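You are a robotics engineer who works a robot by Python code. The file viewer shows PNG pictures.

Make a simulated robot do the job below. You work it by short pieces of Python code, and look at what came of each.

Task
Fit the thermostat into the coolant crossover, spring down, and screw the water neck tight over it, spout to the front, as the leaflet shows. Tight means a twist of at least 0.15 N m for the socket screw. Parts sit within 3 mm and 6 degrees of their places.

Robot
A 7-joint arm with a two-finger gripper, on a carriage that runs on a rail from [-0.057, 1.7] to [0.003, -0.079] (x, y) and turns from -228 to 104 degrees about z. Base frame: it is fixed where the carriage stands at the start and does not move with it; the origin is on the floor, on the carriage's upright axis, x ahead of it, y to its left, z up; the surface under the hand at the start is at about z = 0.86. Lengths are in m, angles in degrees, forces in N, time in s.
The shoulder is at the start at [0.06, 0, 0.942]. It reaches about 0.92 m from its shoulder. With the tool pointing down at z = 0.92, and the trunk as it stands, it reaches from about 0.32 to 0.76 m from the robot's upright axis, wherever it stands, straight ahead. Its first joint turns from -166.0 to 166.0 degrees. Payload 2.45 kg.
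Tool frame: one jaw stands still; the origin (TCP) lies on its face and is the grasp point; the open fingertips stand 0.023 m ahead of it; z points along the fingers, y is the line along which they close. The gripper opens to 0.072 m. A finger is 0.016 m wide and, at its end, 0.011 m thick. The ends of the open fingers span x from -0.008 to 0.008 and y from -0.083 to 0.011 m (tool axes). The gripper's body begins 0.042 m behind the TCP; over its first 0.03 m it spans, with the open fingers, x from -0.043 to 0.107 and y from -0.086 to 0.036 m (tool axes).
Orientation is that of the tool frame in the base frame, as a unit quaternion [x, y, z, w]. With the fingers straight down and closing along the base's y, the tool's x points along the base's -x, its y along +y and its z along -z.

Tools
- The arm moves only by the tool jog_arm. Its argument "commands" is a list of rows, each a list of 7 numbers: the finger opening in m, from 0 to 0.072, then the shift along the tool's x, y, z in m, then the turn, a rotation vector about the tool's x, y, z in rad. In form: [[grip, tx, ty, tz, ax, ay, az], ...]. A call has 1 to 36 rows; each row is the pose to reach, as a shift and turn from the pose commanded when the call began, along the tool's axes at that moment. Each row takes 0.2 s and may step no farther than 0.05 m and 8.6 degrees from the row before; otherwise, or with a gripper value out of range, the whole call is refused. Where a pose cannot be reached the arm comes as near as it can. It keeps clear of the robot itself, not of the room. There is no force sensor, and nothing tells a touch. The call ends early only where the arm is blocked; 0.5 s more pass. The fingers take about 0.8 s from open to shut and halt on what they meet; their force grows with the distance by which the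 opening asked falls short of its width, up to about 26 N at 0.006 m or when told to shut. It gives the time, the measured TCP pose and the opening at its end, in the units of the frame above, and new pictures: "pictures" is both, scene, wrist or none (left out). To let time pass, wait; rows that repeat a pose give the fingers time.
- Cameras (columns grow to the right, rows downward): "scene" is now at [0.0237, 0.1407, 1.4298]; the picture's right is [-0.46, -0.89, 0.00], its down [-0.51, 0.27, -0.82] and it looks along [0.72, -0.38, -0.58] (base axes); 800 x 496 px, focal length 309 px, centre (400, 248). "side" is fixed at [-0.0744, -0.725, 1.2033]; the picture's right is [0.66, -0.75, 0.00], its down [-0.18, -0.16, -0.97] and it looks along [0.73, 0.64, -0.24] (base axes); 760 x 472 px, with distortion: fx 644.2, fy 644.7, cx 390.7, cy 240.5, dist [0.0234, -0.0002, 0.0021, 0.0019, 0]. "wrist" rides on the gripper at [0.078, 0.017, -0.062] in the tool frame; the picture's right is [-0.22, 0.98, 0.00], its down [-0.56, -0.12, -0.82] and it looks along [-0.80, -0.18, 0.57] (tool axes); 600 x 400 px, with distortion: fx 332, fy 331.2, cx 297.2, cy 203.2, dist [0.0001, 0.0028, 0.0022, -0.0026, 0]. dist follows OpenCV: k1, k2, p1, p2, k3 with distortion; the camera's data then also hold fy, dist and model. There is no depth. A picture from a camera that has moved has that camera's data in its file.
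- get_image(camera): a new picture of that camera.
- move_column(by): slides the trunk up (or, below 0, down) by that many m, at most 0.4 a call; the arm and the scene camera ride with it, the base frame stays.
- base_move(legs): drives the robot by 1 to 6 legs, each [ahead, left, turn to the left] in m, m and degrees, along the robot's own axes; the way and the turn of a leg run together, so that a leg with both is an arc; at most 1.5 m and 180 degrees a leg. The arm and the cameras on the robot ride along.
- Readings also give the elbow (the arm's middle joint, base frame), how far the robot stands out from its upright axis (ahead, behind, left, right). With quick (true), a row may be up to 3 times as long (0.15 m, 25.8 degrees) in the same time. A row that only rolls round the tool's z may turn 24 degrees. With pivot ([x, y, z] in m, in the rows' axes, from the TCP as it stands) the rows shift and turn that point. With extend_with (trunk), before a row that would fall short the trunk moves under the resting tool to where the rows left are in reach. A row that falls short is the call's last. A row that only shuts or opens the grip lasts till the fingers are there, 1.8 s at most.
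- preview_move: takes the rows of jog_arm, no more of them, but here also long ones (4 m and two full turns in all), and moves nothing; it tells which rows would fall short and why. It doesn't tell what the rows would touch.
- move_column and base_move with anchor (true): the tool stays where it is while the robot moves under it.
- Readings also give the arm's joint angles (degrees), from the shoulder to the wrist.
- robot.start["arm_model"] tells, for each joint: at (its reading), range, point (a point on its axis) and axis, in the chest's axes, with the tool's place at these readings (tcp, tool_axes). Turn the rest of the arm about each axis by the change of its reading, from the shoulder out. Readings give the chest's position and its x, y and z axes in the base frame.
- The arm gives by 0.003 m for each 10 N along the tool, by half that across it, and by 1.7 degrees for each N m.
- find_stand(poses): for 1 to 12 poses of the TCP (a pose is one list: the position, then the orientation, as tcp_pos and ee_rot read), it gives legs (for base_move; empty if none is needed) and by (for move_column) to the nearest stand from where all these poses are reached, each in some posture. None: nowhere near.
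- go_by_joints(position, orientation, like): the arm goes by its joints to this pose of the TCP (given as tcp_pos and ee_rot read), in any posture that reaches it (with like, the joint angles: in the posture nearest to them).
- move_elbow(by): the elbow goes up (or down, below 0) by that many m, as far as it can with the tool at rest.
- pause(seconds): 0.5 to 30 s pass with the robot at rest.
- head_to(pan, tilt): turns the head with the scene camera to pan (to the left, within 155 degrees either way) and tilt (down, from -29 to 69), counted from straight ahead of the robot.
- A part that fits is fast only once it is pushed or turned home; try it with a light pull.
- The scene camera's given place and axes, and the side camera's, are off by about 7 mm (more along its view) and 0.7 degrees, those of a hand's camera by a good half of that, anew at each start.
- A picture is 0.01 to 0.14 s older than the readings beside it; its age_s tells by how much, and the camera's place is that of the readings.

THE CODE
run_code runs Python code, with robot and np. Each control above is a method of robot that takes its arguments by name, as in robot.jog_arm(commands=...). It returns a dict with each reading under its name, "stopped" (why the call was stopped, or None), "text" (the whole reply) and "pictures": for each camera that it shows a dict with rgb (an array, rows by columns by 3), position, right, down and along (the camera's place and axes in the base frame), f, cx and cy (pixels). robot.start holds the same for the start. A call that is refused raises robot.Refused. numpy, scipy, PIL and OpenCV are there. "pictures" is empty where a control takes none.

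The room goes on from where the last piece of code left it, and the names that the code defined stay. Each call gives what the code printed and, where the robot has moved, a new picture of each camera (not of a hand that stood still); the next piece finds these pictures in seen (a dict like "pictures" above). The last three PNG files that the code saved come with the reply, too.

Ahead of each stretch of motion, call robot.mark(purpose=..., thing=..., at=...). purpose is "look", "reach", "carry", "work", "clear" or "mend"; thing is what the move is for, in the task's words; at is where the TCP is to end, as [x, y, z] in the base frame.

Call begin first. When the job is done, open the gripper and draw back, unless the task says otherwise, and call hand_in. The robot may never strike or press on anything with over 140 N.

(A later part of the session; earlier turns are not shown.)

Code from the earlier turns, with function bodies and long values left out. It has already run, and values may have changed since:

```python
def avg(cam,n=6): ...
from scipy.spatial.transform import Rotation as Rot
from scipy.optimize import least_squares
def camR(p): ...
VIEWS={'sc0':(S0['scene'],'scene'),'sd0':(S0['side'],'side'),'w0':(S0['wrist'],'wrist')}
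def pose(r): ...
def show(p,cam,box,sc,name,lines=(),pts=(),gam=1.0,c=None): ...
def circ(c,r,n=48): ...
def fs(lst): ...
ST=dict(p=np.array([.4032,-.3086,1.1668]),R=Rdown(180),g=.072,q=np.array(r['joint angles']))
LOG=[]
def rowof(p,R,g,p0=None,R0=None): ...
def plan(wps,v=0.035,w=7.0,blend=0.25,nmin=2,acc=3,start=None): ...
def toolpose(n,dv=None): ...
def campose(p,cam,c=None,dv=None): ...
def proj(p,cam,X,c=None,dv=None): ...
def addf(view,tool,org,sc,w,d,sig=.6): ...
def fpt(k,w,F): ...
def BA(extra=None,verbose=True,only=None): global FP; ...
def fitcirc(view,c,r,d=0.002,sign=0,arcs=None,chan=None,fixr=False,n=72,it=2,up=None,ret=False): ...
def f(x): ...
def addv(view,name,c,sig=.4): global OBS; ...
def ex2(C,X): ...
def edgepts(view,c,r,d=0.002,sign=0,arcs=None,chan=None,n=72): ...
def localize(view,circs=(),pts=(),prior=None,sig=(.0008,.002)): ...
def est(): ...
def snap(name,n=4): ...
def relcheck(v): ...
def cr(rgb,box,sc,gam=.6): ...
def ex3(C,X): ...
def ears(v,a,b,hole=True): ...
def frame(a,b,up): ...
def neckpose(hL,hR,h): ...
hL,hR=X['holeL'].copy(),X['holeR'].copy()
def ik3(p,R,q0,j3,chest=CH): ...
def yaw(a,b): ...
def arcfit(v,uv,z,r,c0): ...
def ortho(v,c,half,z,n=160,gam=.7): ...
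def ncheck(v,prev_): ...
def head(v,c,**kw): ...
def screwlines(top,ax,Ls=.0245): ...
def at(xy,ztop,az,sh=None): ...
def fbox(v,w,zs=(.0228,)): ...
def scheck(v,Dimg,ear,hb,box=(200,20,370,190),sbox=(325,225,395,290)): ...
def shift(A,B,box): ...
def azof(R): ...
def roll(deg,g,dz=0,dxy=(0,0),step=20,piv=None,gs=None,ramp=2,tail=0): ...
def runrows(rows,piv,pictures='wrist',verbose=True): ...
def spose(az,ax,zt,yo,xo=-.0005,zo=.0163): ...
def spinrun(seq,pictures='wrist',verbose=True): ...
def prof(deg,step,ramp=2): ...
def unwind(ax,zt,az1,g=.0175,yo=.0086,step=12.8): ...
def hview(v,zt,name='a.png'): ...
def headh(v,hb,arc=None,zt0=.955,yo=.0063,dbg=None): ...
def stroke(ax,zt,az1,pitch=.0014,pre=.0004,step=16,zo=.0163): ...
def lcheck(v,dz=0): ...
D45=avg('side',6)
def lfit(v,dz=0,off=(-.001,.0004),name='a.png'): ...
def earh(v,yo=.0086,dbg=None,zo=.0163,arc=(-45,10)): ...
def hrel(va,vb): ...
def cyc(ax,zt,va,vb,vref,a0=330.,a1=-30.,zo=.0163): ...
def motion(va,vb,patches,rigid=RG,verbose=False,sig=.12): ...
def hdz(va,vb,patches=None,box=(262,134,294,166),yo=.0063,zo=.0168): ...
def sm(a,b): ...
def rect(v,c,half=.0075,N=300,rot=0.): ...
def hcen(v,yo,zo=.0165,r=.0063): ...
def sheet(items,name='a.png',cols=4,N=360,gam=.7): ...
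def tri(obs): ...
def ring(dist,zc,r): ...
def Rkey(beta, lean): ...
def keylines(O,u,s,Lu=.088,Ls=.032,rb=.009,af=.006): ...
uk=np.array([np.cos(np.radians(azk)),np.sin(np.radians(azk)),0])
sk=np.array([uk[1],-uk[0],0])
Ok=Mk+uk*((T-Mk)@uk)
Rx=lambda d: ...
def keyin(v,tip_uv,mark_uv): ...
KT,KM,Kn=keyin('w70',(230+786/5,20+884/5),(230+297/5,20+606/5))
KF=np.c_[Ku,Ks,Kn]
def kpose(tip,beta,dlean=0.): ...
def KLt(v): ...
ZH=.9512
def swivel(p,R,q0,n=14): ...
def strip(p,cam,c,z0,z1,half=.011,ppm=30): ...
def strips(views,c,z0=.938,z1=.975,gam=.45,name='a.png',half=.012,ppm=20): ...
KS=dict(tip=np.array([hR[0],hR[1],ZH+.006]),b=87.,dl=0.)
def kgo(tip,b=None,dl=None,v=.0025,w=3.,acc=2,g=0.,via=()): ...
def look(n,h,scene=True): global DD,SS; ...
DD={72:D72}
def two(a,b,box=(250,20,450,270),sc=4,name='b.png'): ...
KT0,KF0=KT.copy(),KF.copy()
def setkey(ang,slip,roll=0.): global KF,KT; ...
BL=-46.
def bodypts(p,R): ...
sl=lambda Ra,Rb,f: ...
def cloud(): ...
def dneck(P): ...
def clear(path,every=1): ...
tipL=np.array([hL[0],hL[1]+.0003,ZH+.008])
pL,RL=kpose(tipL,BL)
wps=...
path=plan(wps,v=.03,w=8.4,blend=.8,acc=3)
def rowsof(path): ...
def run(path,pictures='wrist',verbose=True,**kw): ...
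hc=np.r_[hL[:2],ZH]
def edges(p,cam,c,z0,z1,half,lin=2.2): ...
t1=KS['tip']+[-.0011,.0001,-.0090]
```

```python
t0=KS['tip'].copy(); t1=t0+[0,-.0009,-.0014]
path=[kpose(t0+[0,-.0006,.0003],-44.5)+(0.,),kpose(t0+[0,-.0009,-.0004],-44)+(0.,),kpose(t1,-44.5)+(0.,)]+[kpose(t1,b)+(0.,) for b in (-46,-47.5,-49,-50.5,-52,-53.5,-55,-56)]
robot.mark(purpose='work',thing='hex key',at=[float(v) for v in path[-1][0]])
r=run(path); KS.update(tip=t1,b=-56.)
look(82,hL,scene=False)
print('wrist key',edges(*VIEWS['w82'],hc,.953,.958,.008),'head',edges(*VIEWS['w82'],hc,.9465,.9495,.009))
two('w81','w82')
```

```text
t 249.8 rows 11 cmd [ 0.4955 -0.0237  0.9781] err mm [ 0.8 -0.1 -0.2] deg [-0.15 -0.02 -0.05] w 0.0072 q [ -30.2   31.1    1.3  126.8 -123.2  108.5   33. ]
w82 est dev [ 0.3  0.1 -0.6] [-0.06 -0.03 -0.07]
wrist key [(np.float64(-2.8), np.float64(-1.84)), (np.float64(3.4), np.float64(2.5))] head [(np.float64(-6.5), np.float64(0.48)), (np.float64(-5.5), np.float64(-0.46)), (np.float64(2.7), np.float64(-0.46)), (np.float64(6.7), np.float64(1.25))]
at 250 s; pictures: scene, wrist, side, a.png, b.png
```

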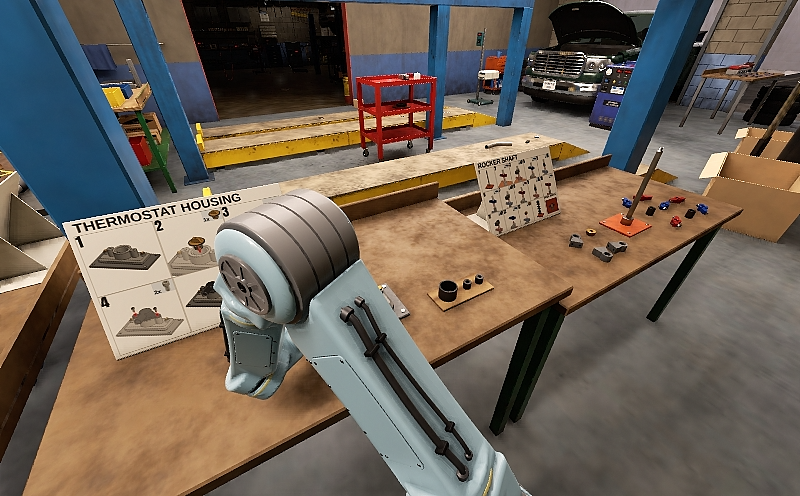

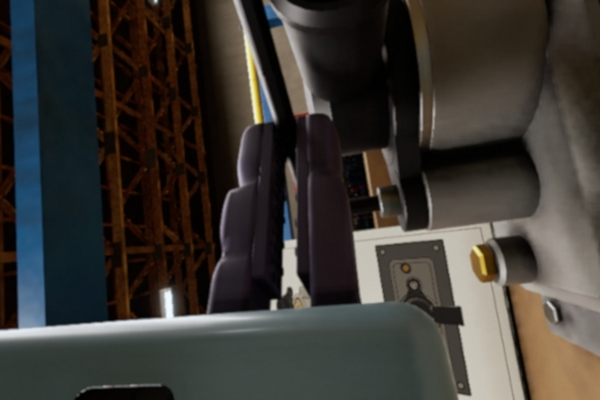

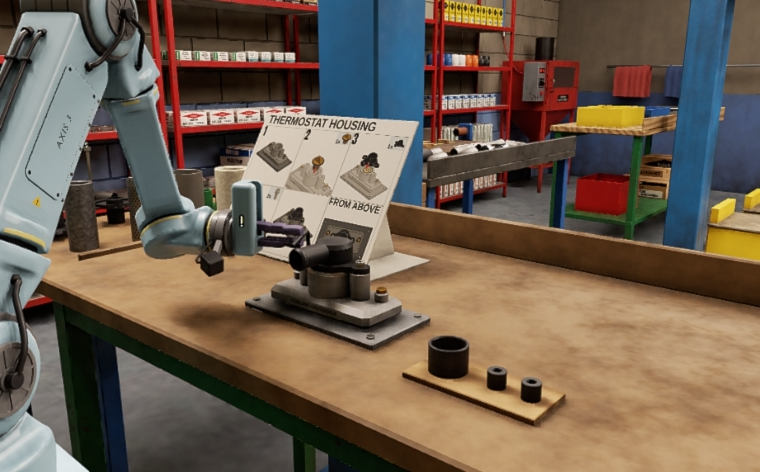

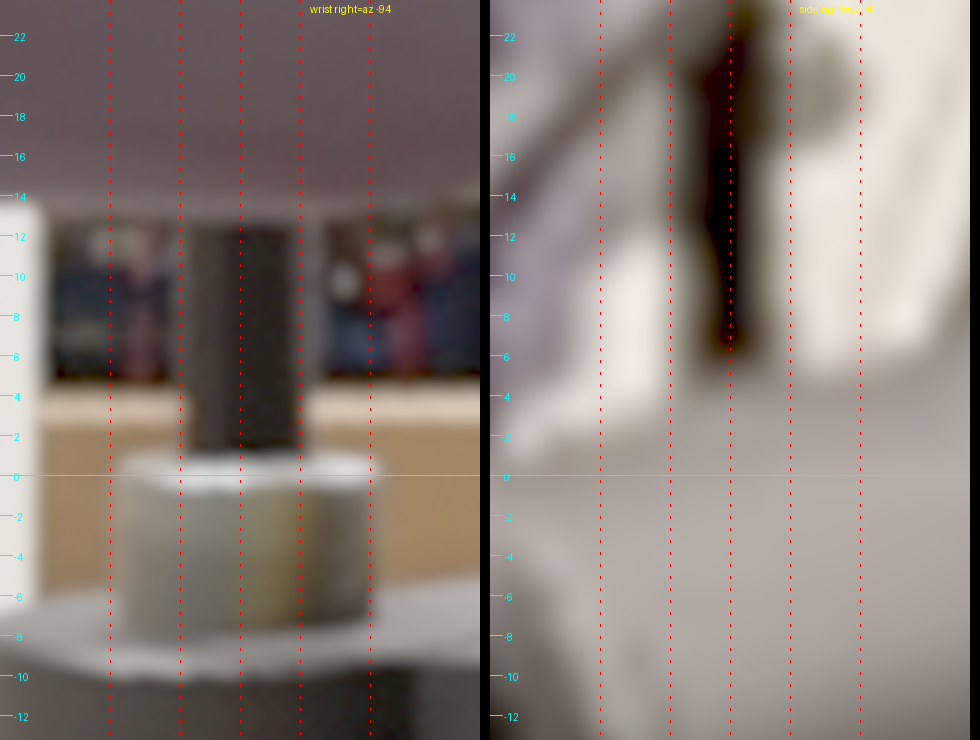

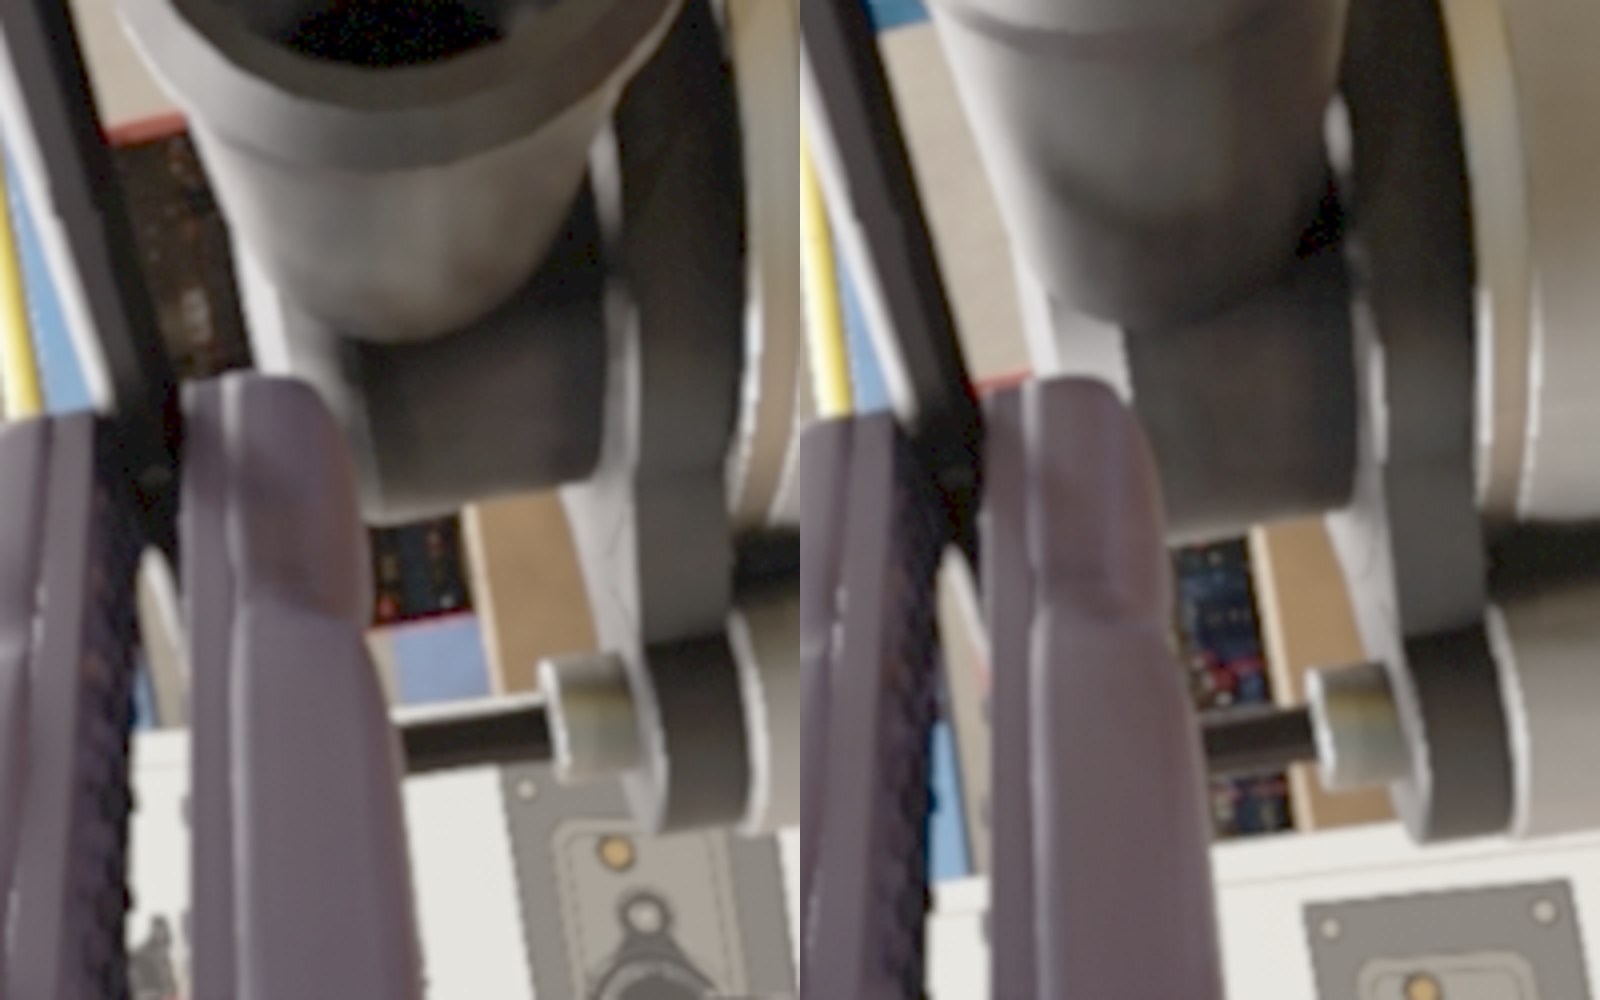

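```python
t0=KS['tip'].copy(); t1=t0+[0,0,-.0009]
path=[kpose(t1,-56.5)+(0.,)]+[kpose(t1,b)+(0.,) for b in (-58.5,-61.5,-64.5,-67,-69,-70)]
robot.mark(purpose='work',thing='socket screw',at=[float(v) for v in path[-1][0]])
r=run(path); KS.update(tip=t1,b=-70.)
look(83,hL,scene=False)
print('wrist key',edges(*VIEWS['w83'],hc,.953,.958,.008),'head',edges(*VIEWS['w83'],hc,.9465,.9495,.009))
two('w82','w83')
A,B=VIEWS['w82'][0]['rgb'],VIEWS['w83'][0]['rgb']
print('head',shift(A,B,(374,182,404,222)))
```

```text
t 251.4 rows 7 cmd [ 0.4956 -0.0127  0.9772] err mm [ 1.2 -2.5  0.6] deg [-0.13 -0.01 -0.05] w 0.0072 q [ -32.5   35.    -1.4  117.2 -114.2  116.3   23.9]
w83 est dev [ 0.9 -1.8  0.2] [-0.15 -0.   -0.07]
wrist key [(np.float64(-2.6), np.float64(-2.3)), (np.float64(3.6), np.float64(2.16))] head [(np.float64(-6.2), np.float64(1.19)), (np.float64(-5.2), np.float64(-0.59)), (np.float64(4.3), np.float64(-0.55)), (np.float64(6.9), np.float64(1.7))]
head (array([0.6 , 3.64]), 0.935)
at 251 s; pictures: scene, wrist, side, a.png, b.png
```

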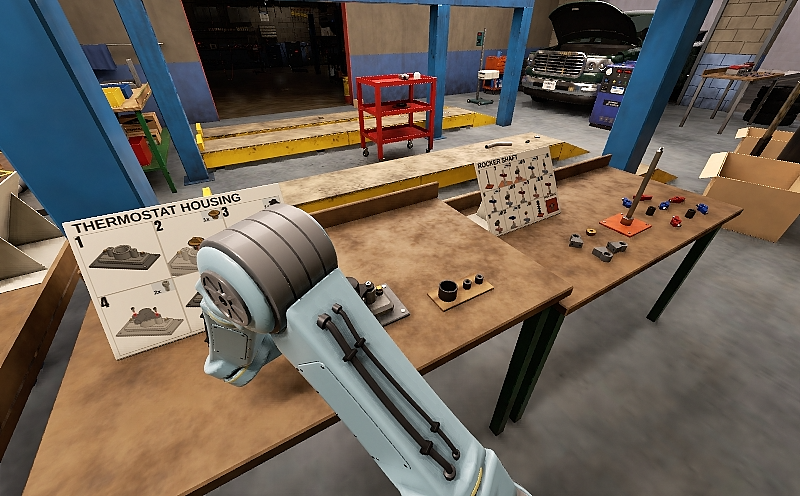

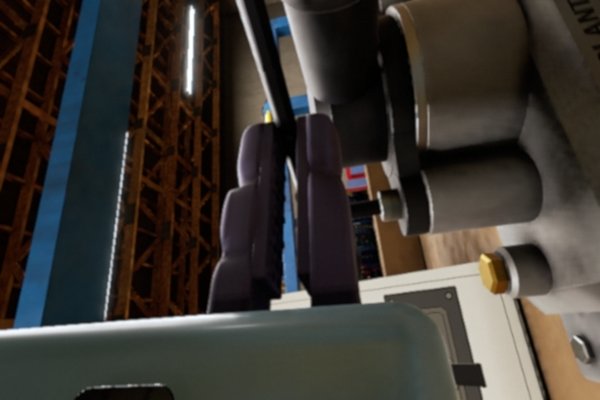

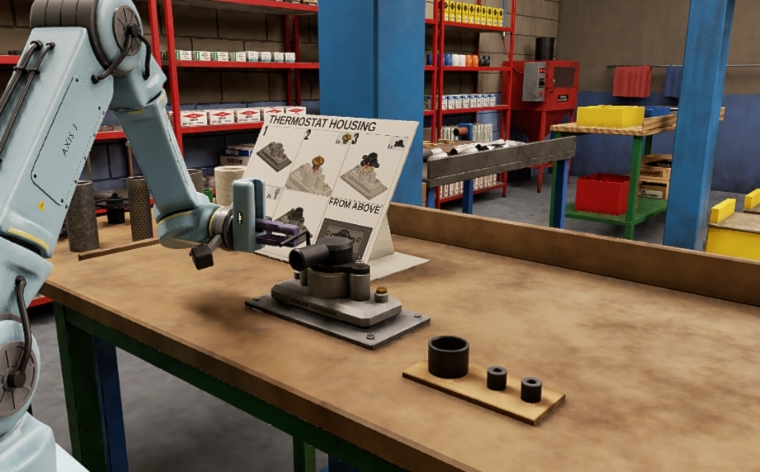

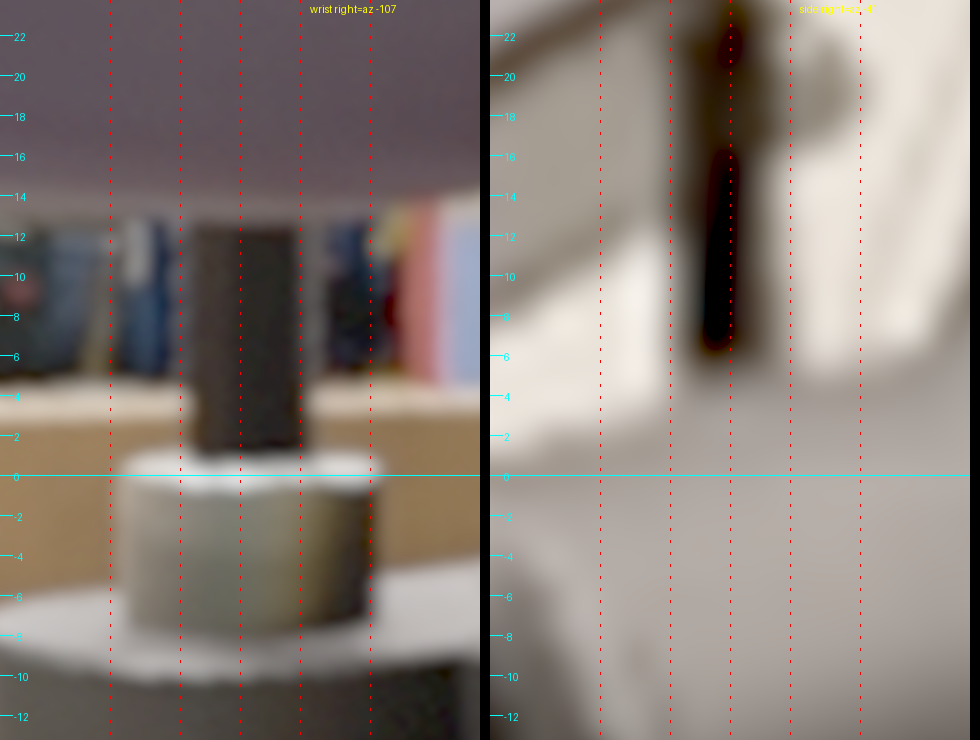

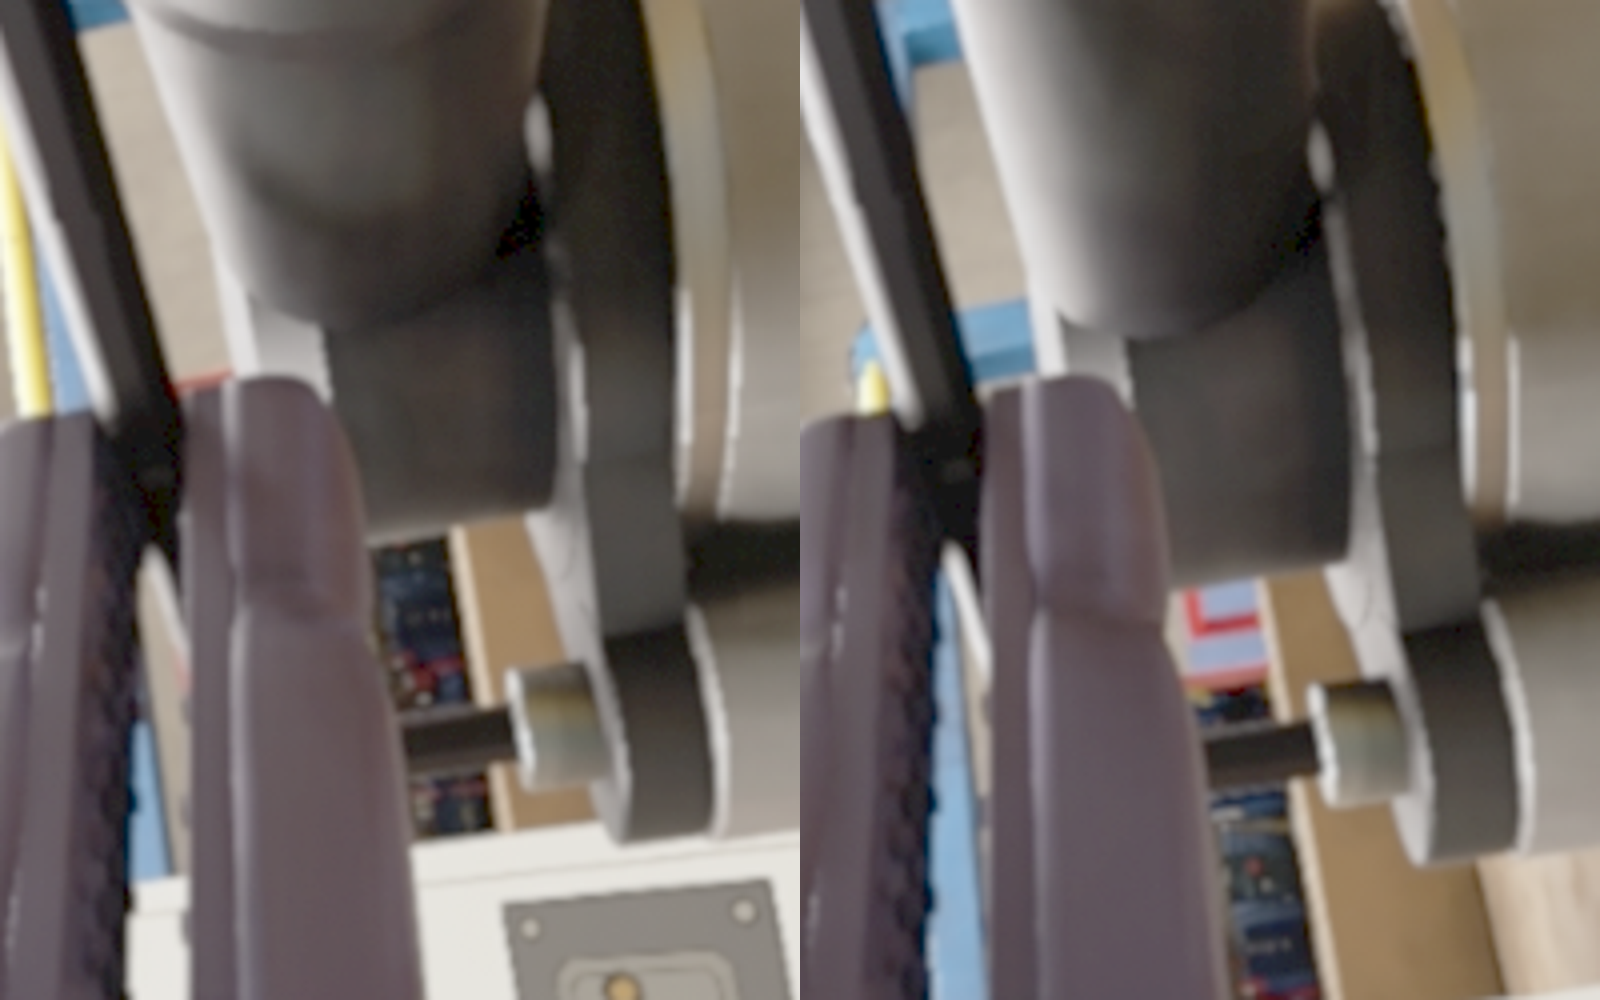

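```python
tp,tR=toolpose('w83'); _,e_,_,_=strip(*VIEWS['w83'],hc,.94,.95)
off=(hc+e_*(.0005)-(tp+tR@KT))@e_; dn=off/(tR.T@e_)[2]; print('further lag',dn)
slip2=.0008; ang2=np.degrees(np.arcsin((slip2-(KT[2]+dn-KT0[2]))/.0412)); print('pivot',ang2)
setkey(ang2,slip2); print(KT)
n_=ST['R']@KF[:,2]; bk=np.degrees(np.arctan2(n_[1],n_[0])); print('key beta',bk)
t0=KS['tip']+[0,0,.0005]; t1=t0+[0,0,.012]
pa,Ra=kpose(t0,bk+.3); print('unload shift',(pa-ST['p'])*1e3)
path=[(pa,Ra,0.)]+plan([kpose(t1,bk+.3)+(0.,)],v=.003,acc=3,start=(pa,Ra,0.))
robot.mark(purpose='carry',thing='hex key',at=[float(v) for v in path[-1][0]])
r=run(path); KS.update(tip=t1,b=bk+.3)
look(84,hL,scene=False)
print('wrist key',edges(*VIEWS['w84'],hc,.962,.968,.008),'head',edges(*VIEWS['w84'],hc,.9465,.9495,.009))
show(*VIEWS['w84'],(220,20,440,260),5,'b.png',KLt('w84'),gam=.45)
```

```text
further lag -0.0022143277894768757
pivot 7.279110676154173
[-0.041   0.0285  0.017 ]
key beta -66.34238292518701
unload shift [ 0.843  -2.291   0.5092]
t 253.1 rows 8 cmd [ 0.4964 -0.015   0.9897] err mm [ 3.5  0.5 -5.4] deg [0.63 1.76 0.66] w 0.0088 q [ -32.2   33.6   -1.1  117.3 -113.8  114.7   22. ]
w84 est dev [ 2.9  0.8 -5.9] [0.63 1.73 0.65]
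wrist key [(np.float64(-4.1), np.float64(-2.16)), (np.float64(2.2), np.float64(1.9))] head [(np.float64(-6.2), np.float64(-1.13)), (np.float64(6.4), np.float64(3.59))]
at 253 s; pictures: scene, wrist, side, a.png, b.png
```

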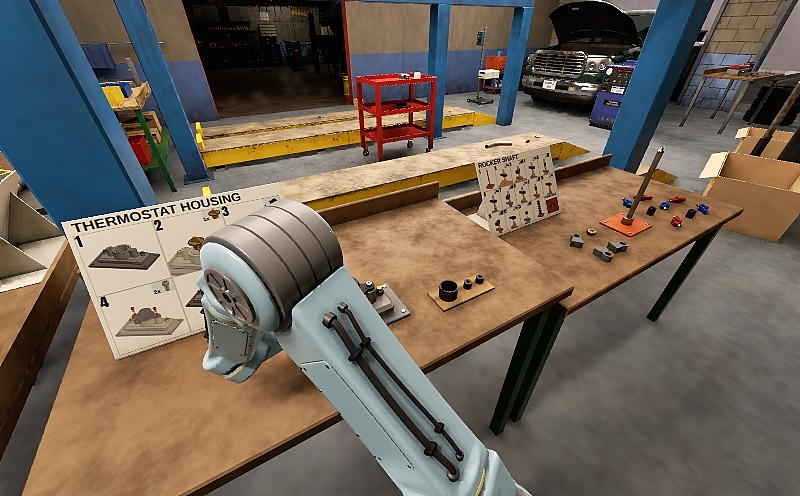

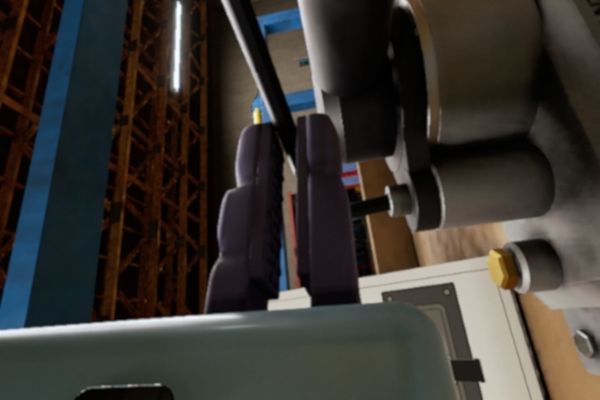

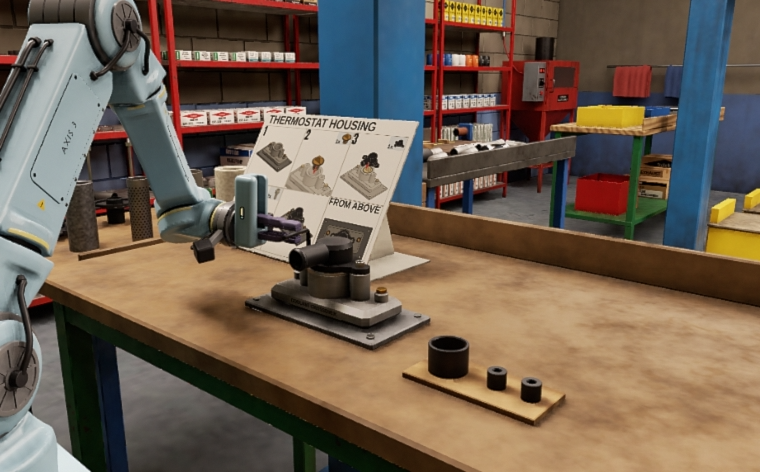

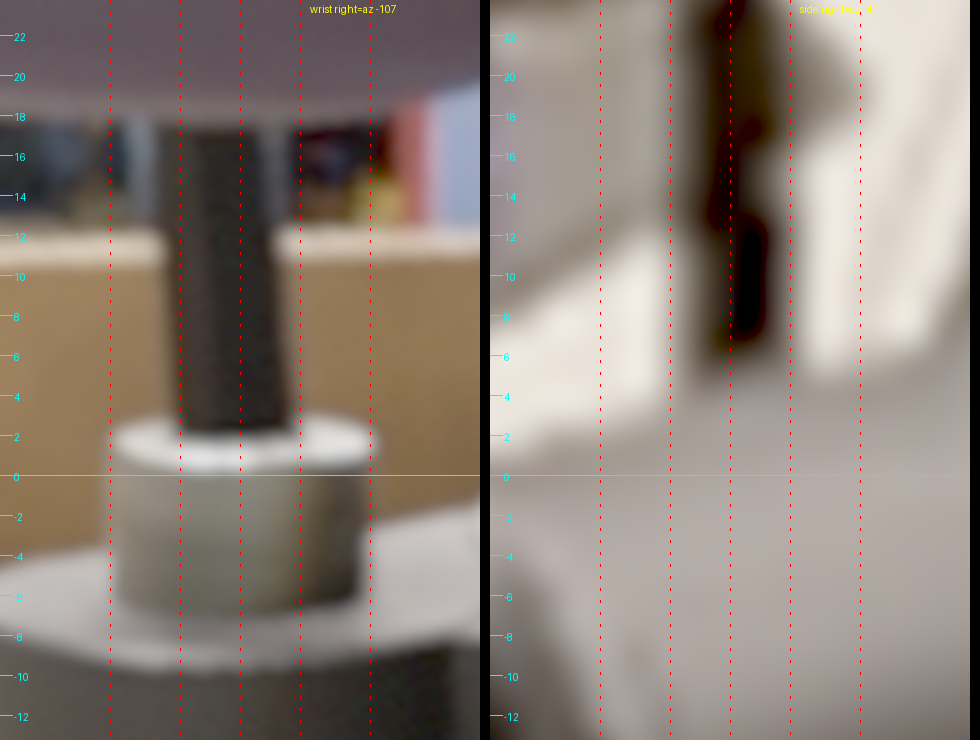

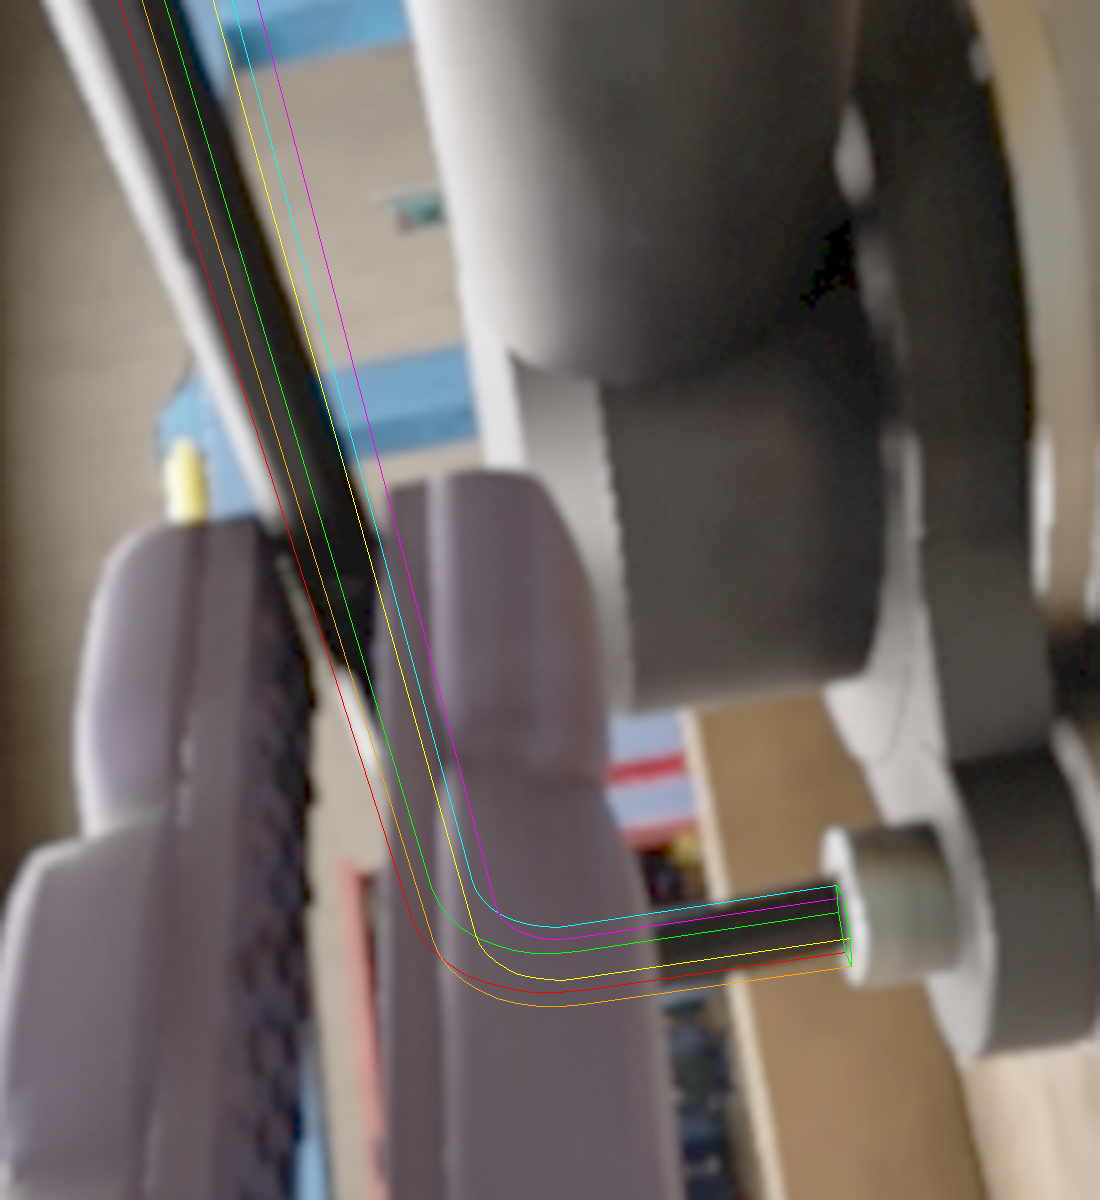

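```python
b0=KS['b']; t0=KS['tip']-[0,0,.012]
seq=[(.008,0),(.004,0),(.001,0),(0,1.2),(0,2.5),(0,3.),(.001,3.),(.0022,3.),(.003,3.)]
path=[kpose(t0+[0,0,dz],b0+db)+(0.,) for dz,db in seq]
robot.mark(purpose='mend',thing='hex key',at=[float(v) for v in path[-1][0]])
r=run(path); KS.update(tip=t0+[0,0,.003],b=b0+3)
look(85,hL,scene=False)
print('wrist key',edges(*VIEWS['w85'],hc,.953,.958,.008),'head',edges(*VIEWS['w85'],hc,.9465,.9495,.009))
show(*VIEWS['w85'],(220,20,440,260),5,'b.png',KLt('w85'),gam=.45)
```

```text
t 255.1 rows 9 cmd [ 0.4963 -0.0173  0.9807] err mm [ 0.  -1.1  0.2] deg [ 0.01 -0.08  0.02] w 0.0069 q [ -31.    33.5    0.5  119.6 -116.8  115.    25.5]
w85 est dev [-0.5 -0.6 -0.3] [ 0.05 -0.09  0.05]
wrist key [(np.float64(-0.7), np.float64(-1.56)), (np.float64(0.9), np.float64(-0.73)), (np.float64(5.4), np.float64(1.81))] head [(np.float64(6.2), np.float64(2.39))]
at 255 s; pictures: scene, wrist, side, a.png, b.png
```

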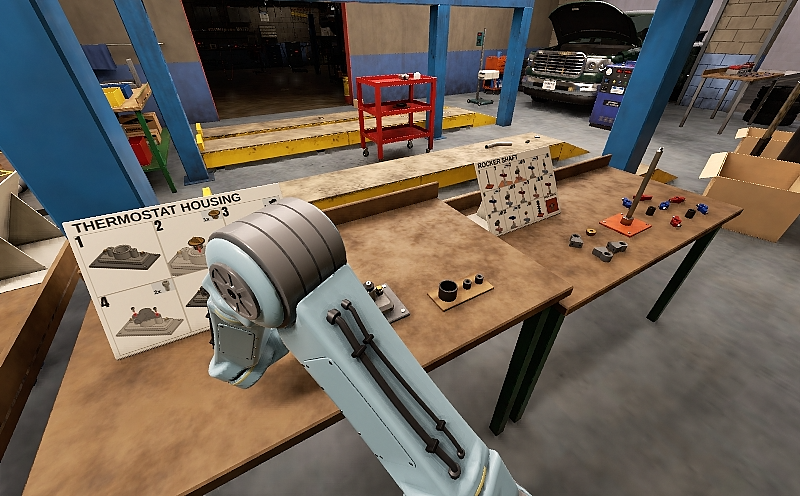

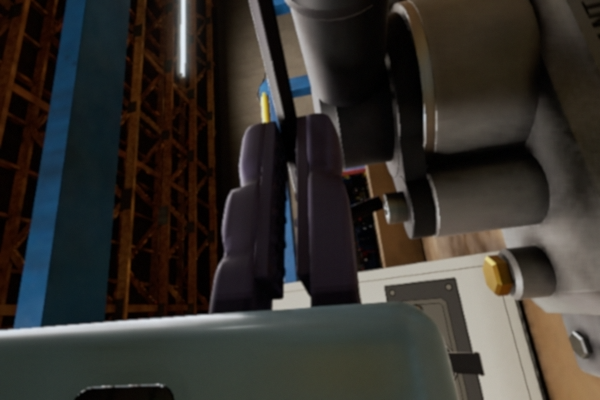

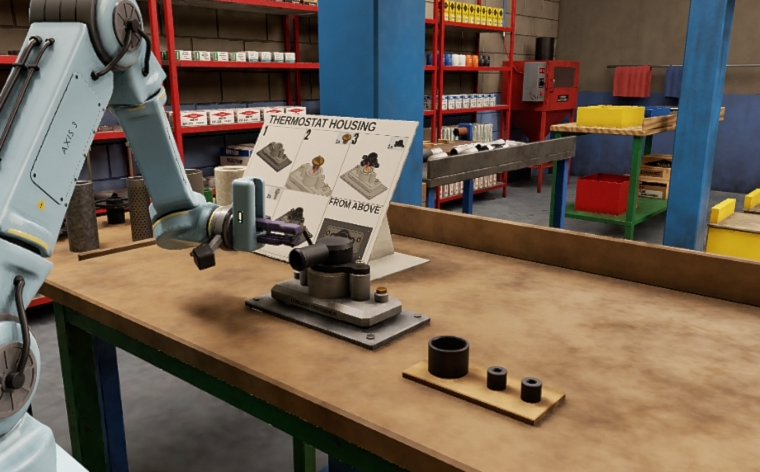

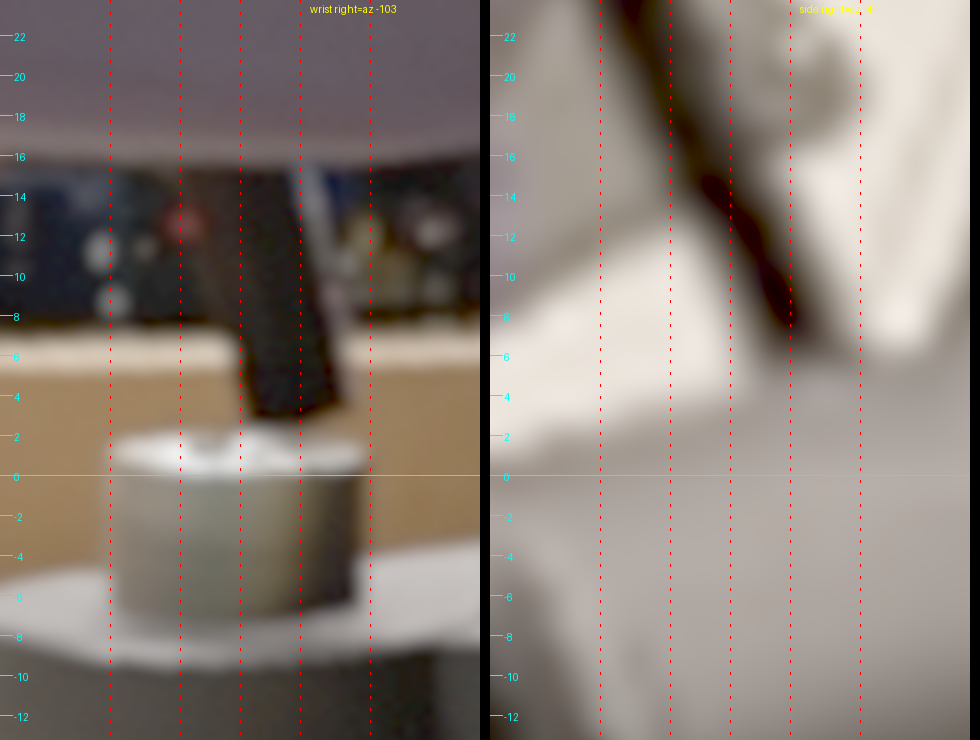

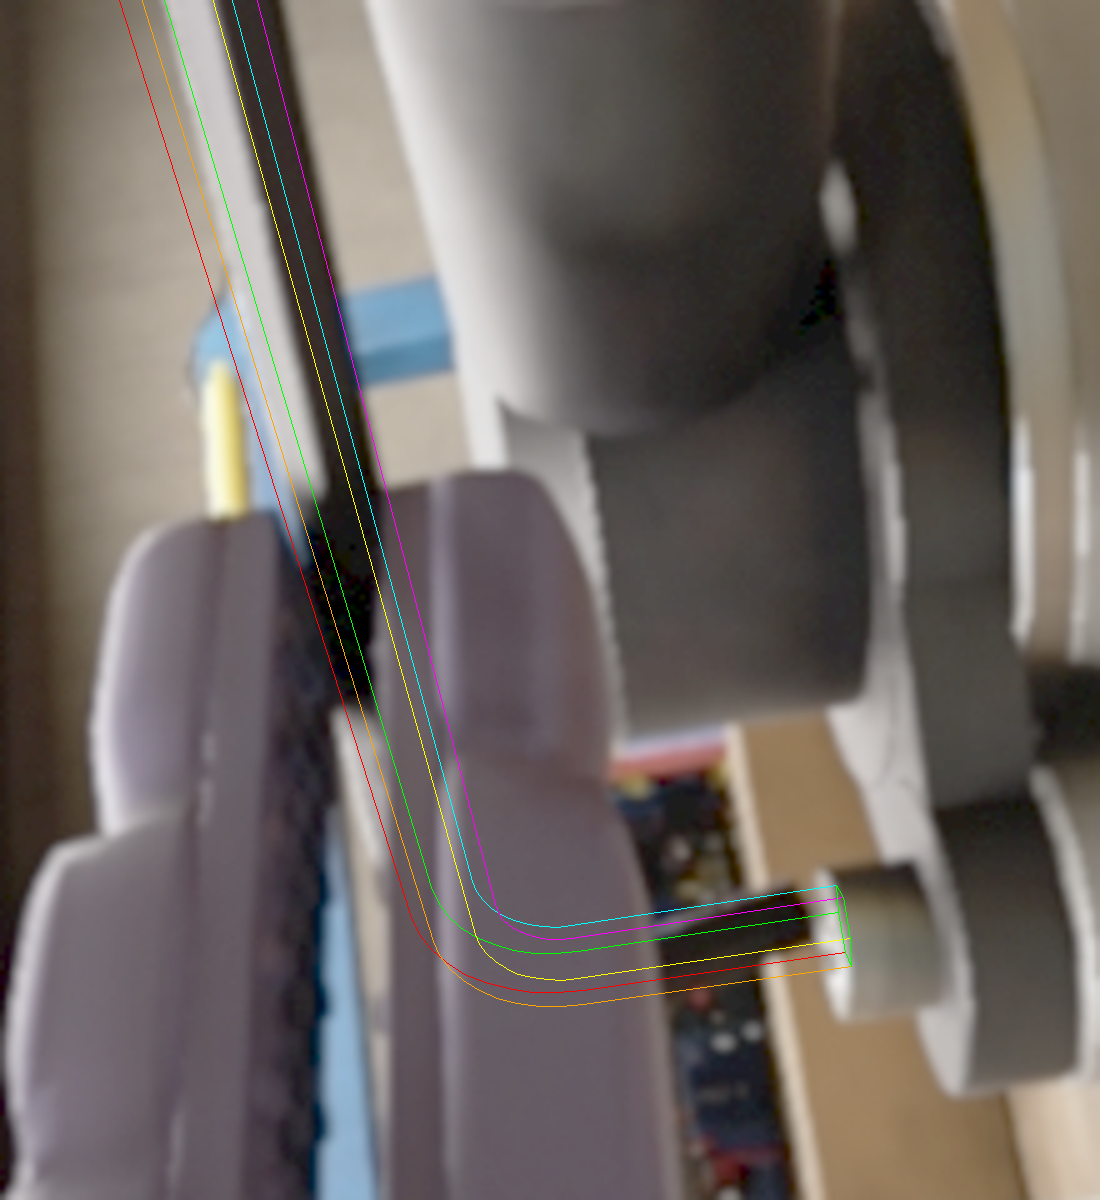

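```python
snap('w85',16); DD[85]=avg('side',16)
def keyset(a,z0,x0,roll,y0=-.0031):
    Q=Rot.from_euler('y',-a,degrees=True).as_matrix()@Rx(roll); O=np.array([0,y0,z0])+Q[:,0]*x0
    return O,Q
def ovl(par,v='w85',D=None,box=(220,0,440,260),sbox=(262,212,330,262)):
    O,Q=keyset(*par); tp,tR=toolpose(v); F=tR@Q; L=keylines(tp+tR@O,F[:,0],F[:,1],.0897,.0316)
    show(*VIEWS[v],box,5,'b.png',L,gam=.4)
    if D is not None: show(D,'side',sbox,18,'c.png',L+fbox(v,.006),gam=.6)
cr(VIEWS['w85'][0]['rgb'],(235,0,405,240),5,gam=.35).save('a.png')
ovl((17,.0222,-.0412,26),D=DD[85])
```

```text
w85 est dev [-0.5 -0.6 -0.3] [ 0.05 -0.09  0.05]
at 255 s; pictures: a.png, b.png, c.png
```

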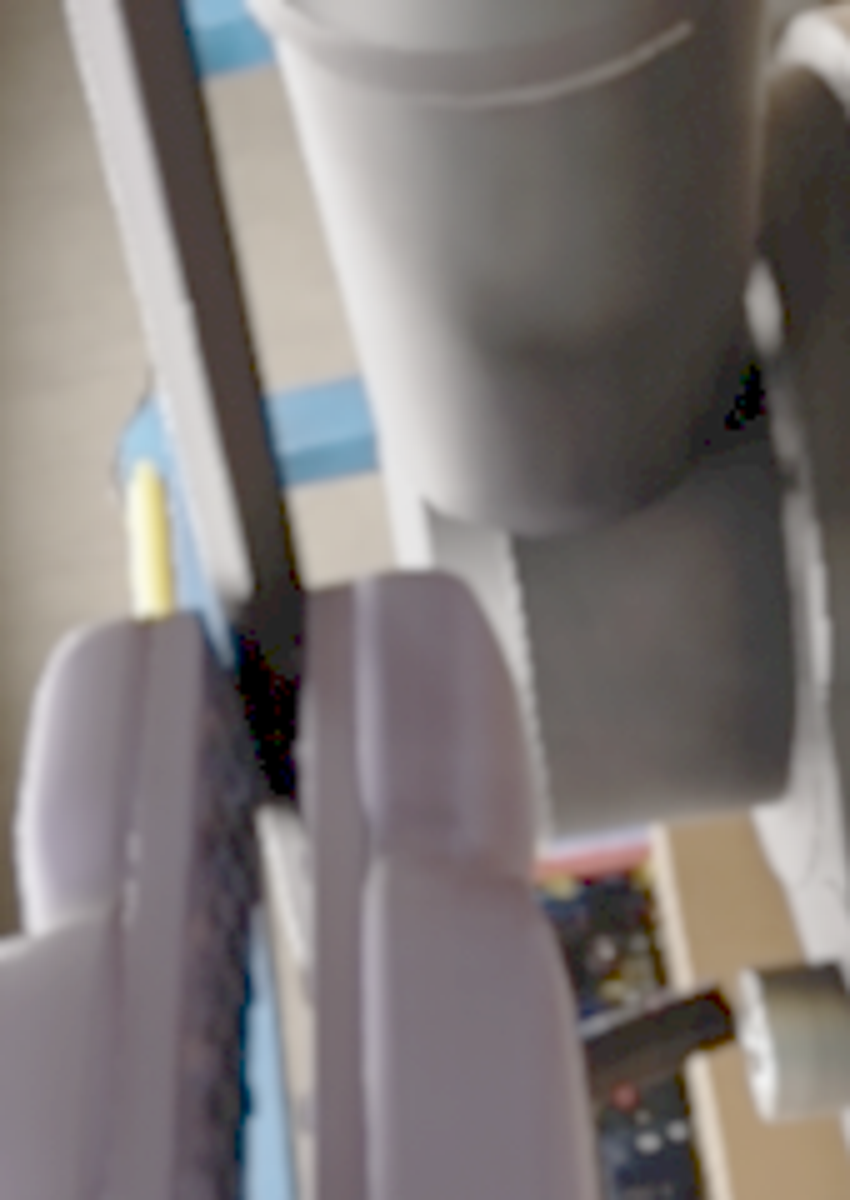

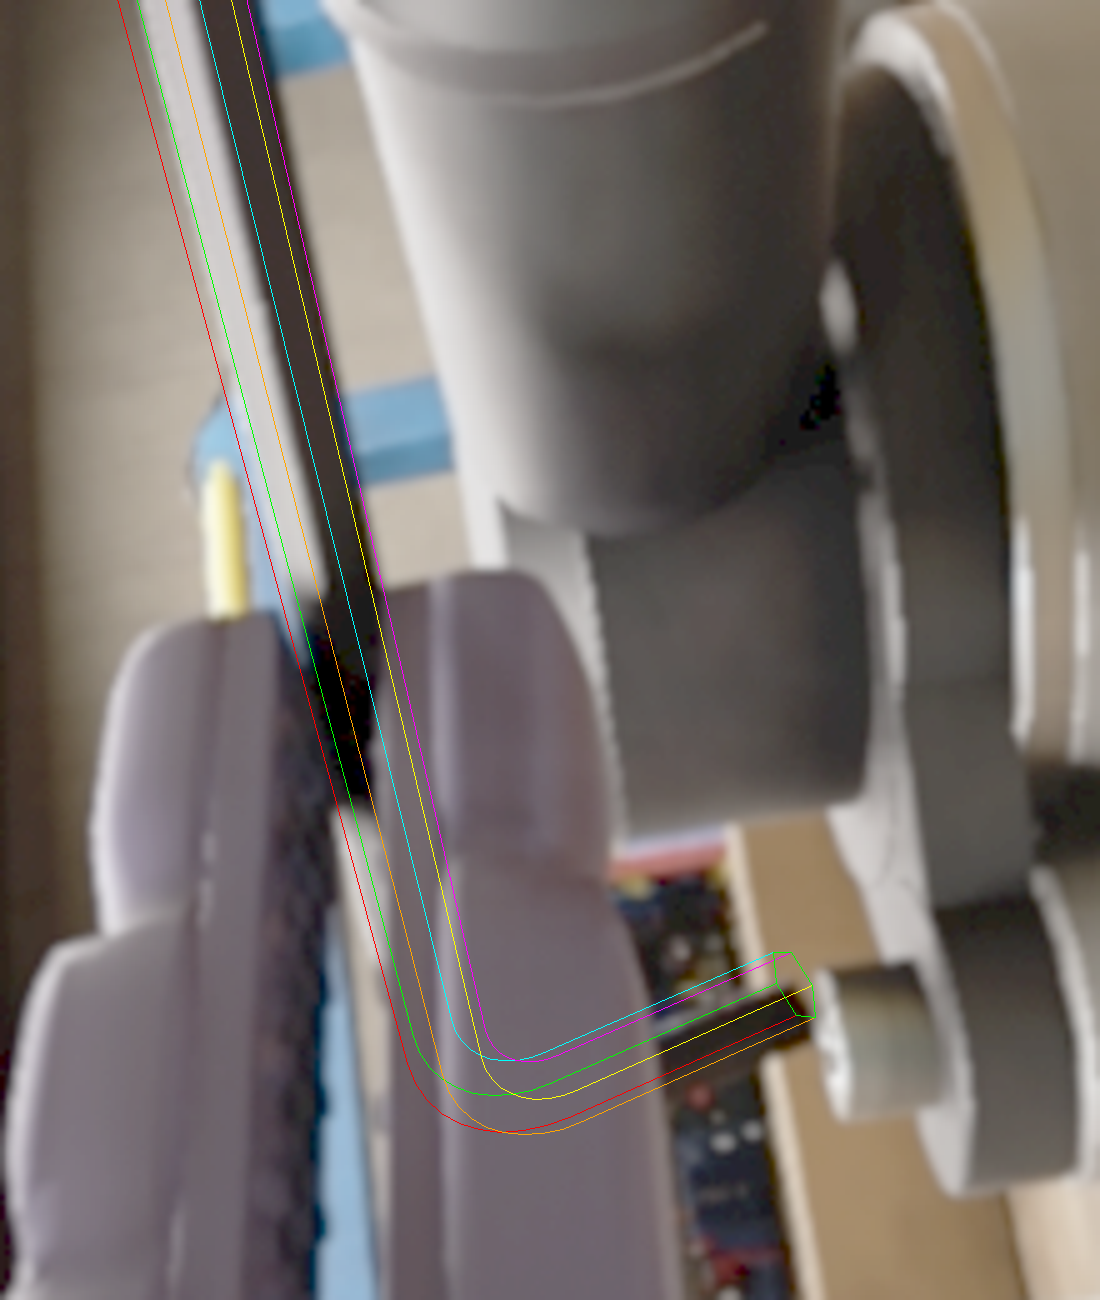

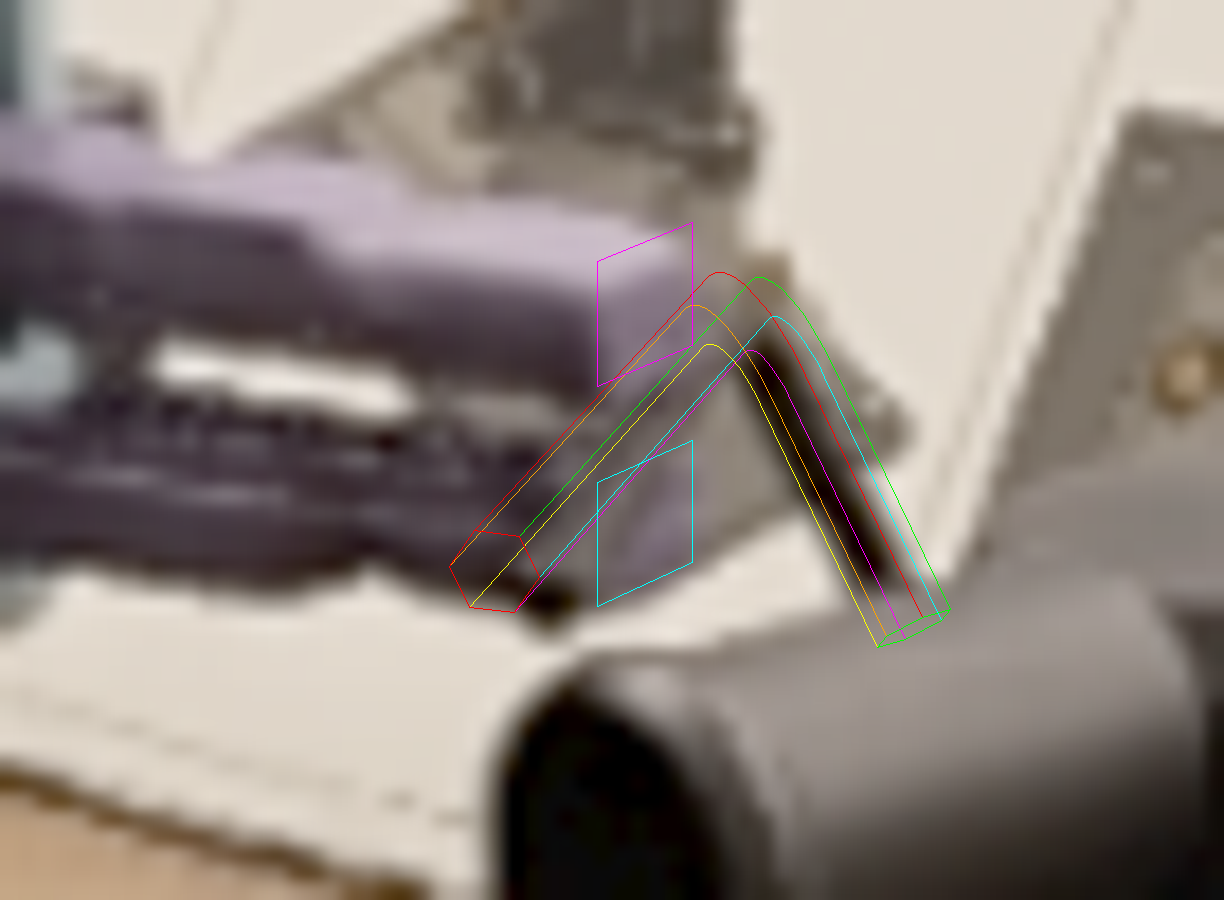

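```python
v='w85'; tp,tR=toolpose(v); pw,cw=VIEWS[v]; Ds=DD[85]
def dline(pc,cam,A,B,uv):
    a,b=proj(pc,cam,np.array([A,B])); d=(b-a)/np.linalg.norm(b-a); w=np.array(uv)-a; return w[0]*d[1]-w[1]*d[0]
def resk(x):
    O,Q=keyset(x[0],x[1]*1e-3,x[2]*1e-3,x[3],x[4]*1e-3); F=tR@Q; Ow=tp+tR@O; T=Ow+F[:,1]*.0316; E=Ow+F[:,0]*.0897
    return np.r_[proj(pw,cw,T)[0]-[379.5,199.5],dline(pw,cw,Ow,T,(353,213.6)),dline(pw,cw,Ow,Ow+F[:,0]*.07,(260.4,0)),dline(pw,cw,Ow,Ow+F[:,0]*.07,(281.5,100)),
        (proj(Ds,'side',E)[0]-[292.6,245.4])*1.5,1.5*dline(Ds,'side',Ow,T,(262+830/18,212+470/18)),1.5*dline(Ds,'side',Ow,T,(262+885/18,212+570/18)),(x[2]+41.2)*.5,(x[4]+2.9)*2]
so=least_squares(resk,[20,23,-41,27,-3]); print(np.round(so.x,1),np.round(so.fun,1))
par=(so.x[0],so.x[1]*1e-3,so.x[2]*1e-3,so.x[3],so.x[4]*1e-3); ovl(par,D=Ds)
Ot,Qk=keyset(*par); KF=Qk; KT=Ot+Qk[:,1]*.0316
K,F,B=cloud()
F2=np.array([[x,y,z] for x in(-.008,.008) for y,z in((.009,.023),(.011,.019),(0,.023),(-.006,.023),(-.014,.023),(-.017,.019))])
for under in (0,4,8):
    Rp=np.c_[uk,sk,[0,0,-1.]]@Rx(under)@KF.T
    pp=Ok-Rp@Ot
    print(under,'key low',round(((pp+K@Rp.T)[:,2].min()-.003-.8602)*1e3,1),'finger low',round(((pp+F2@Rp.T)[:,2].min()-.8602)*1e3,1),'body low',round(((pp+B@Rp.T)[:,2].min()-.8602)*1e3,1),np.round((pp+B@Rp.T)[np.argmin((pp+B@Rp.T)[:,2])],3),np.round(Rp[:,2],2))
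```

```text
[ 20.6  23.1 -41.8  27.4  -2.9] [-0.5  1.2 -1.4 -0.4  2.  -0.4 -2.1  0.4  0.6 -0.3 -0. ]
0 key low 0.0 finger low -4.5 body low 5.4 [0.337 0.082 0.866] [ 0.5   0.23 -0.83]
4 key low -2.2 finger low -3.9 body low 12.0 [0.338 0.082 0.872] [ 0.45  0.25 -0.86]
8 key low -4.4 finger low -3.2 body low 18.6 [0.338 0.082 0.879] [ 0.39  0.26 -0.88]
at 255 s; pictures: b.png, c.png
```

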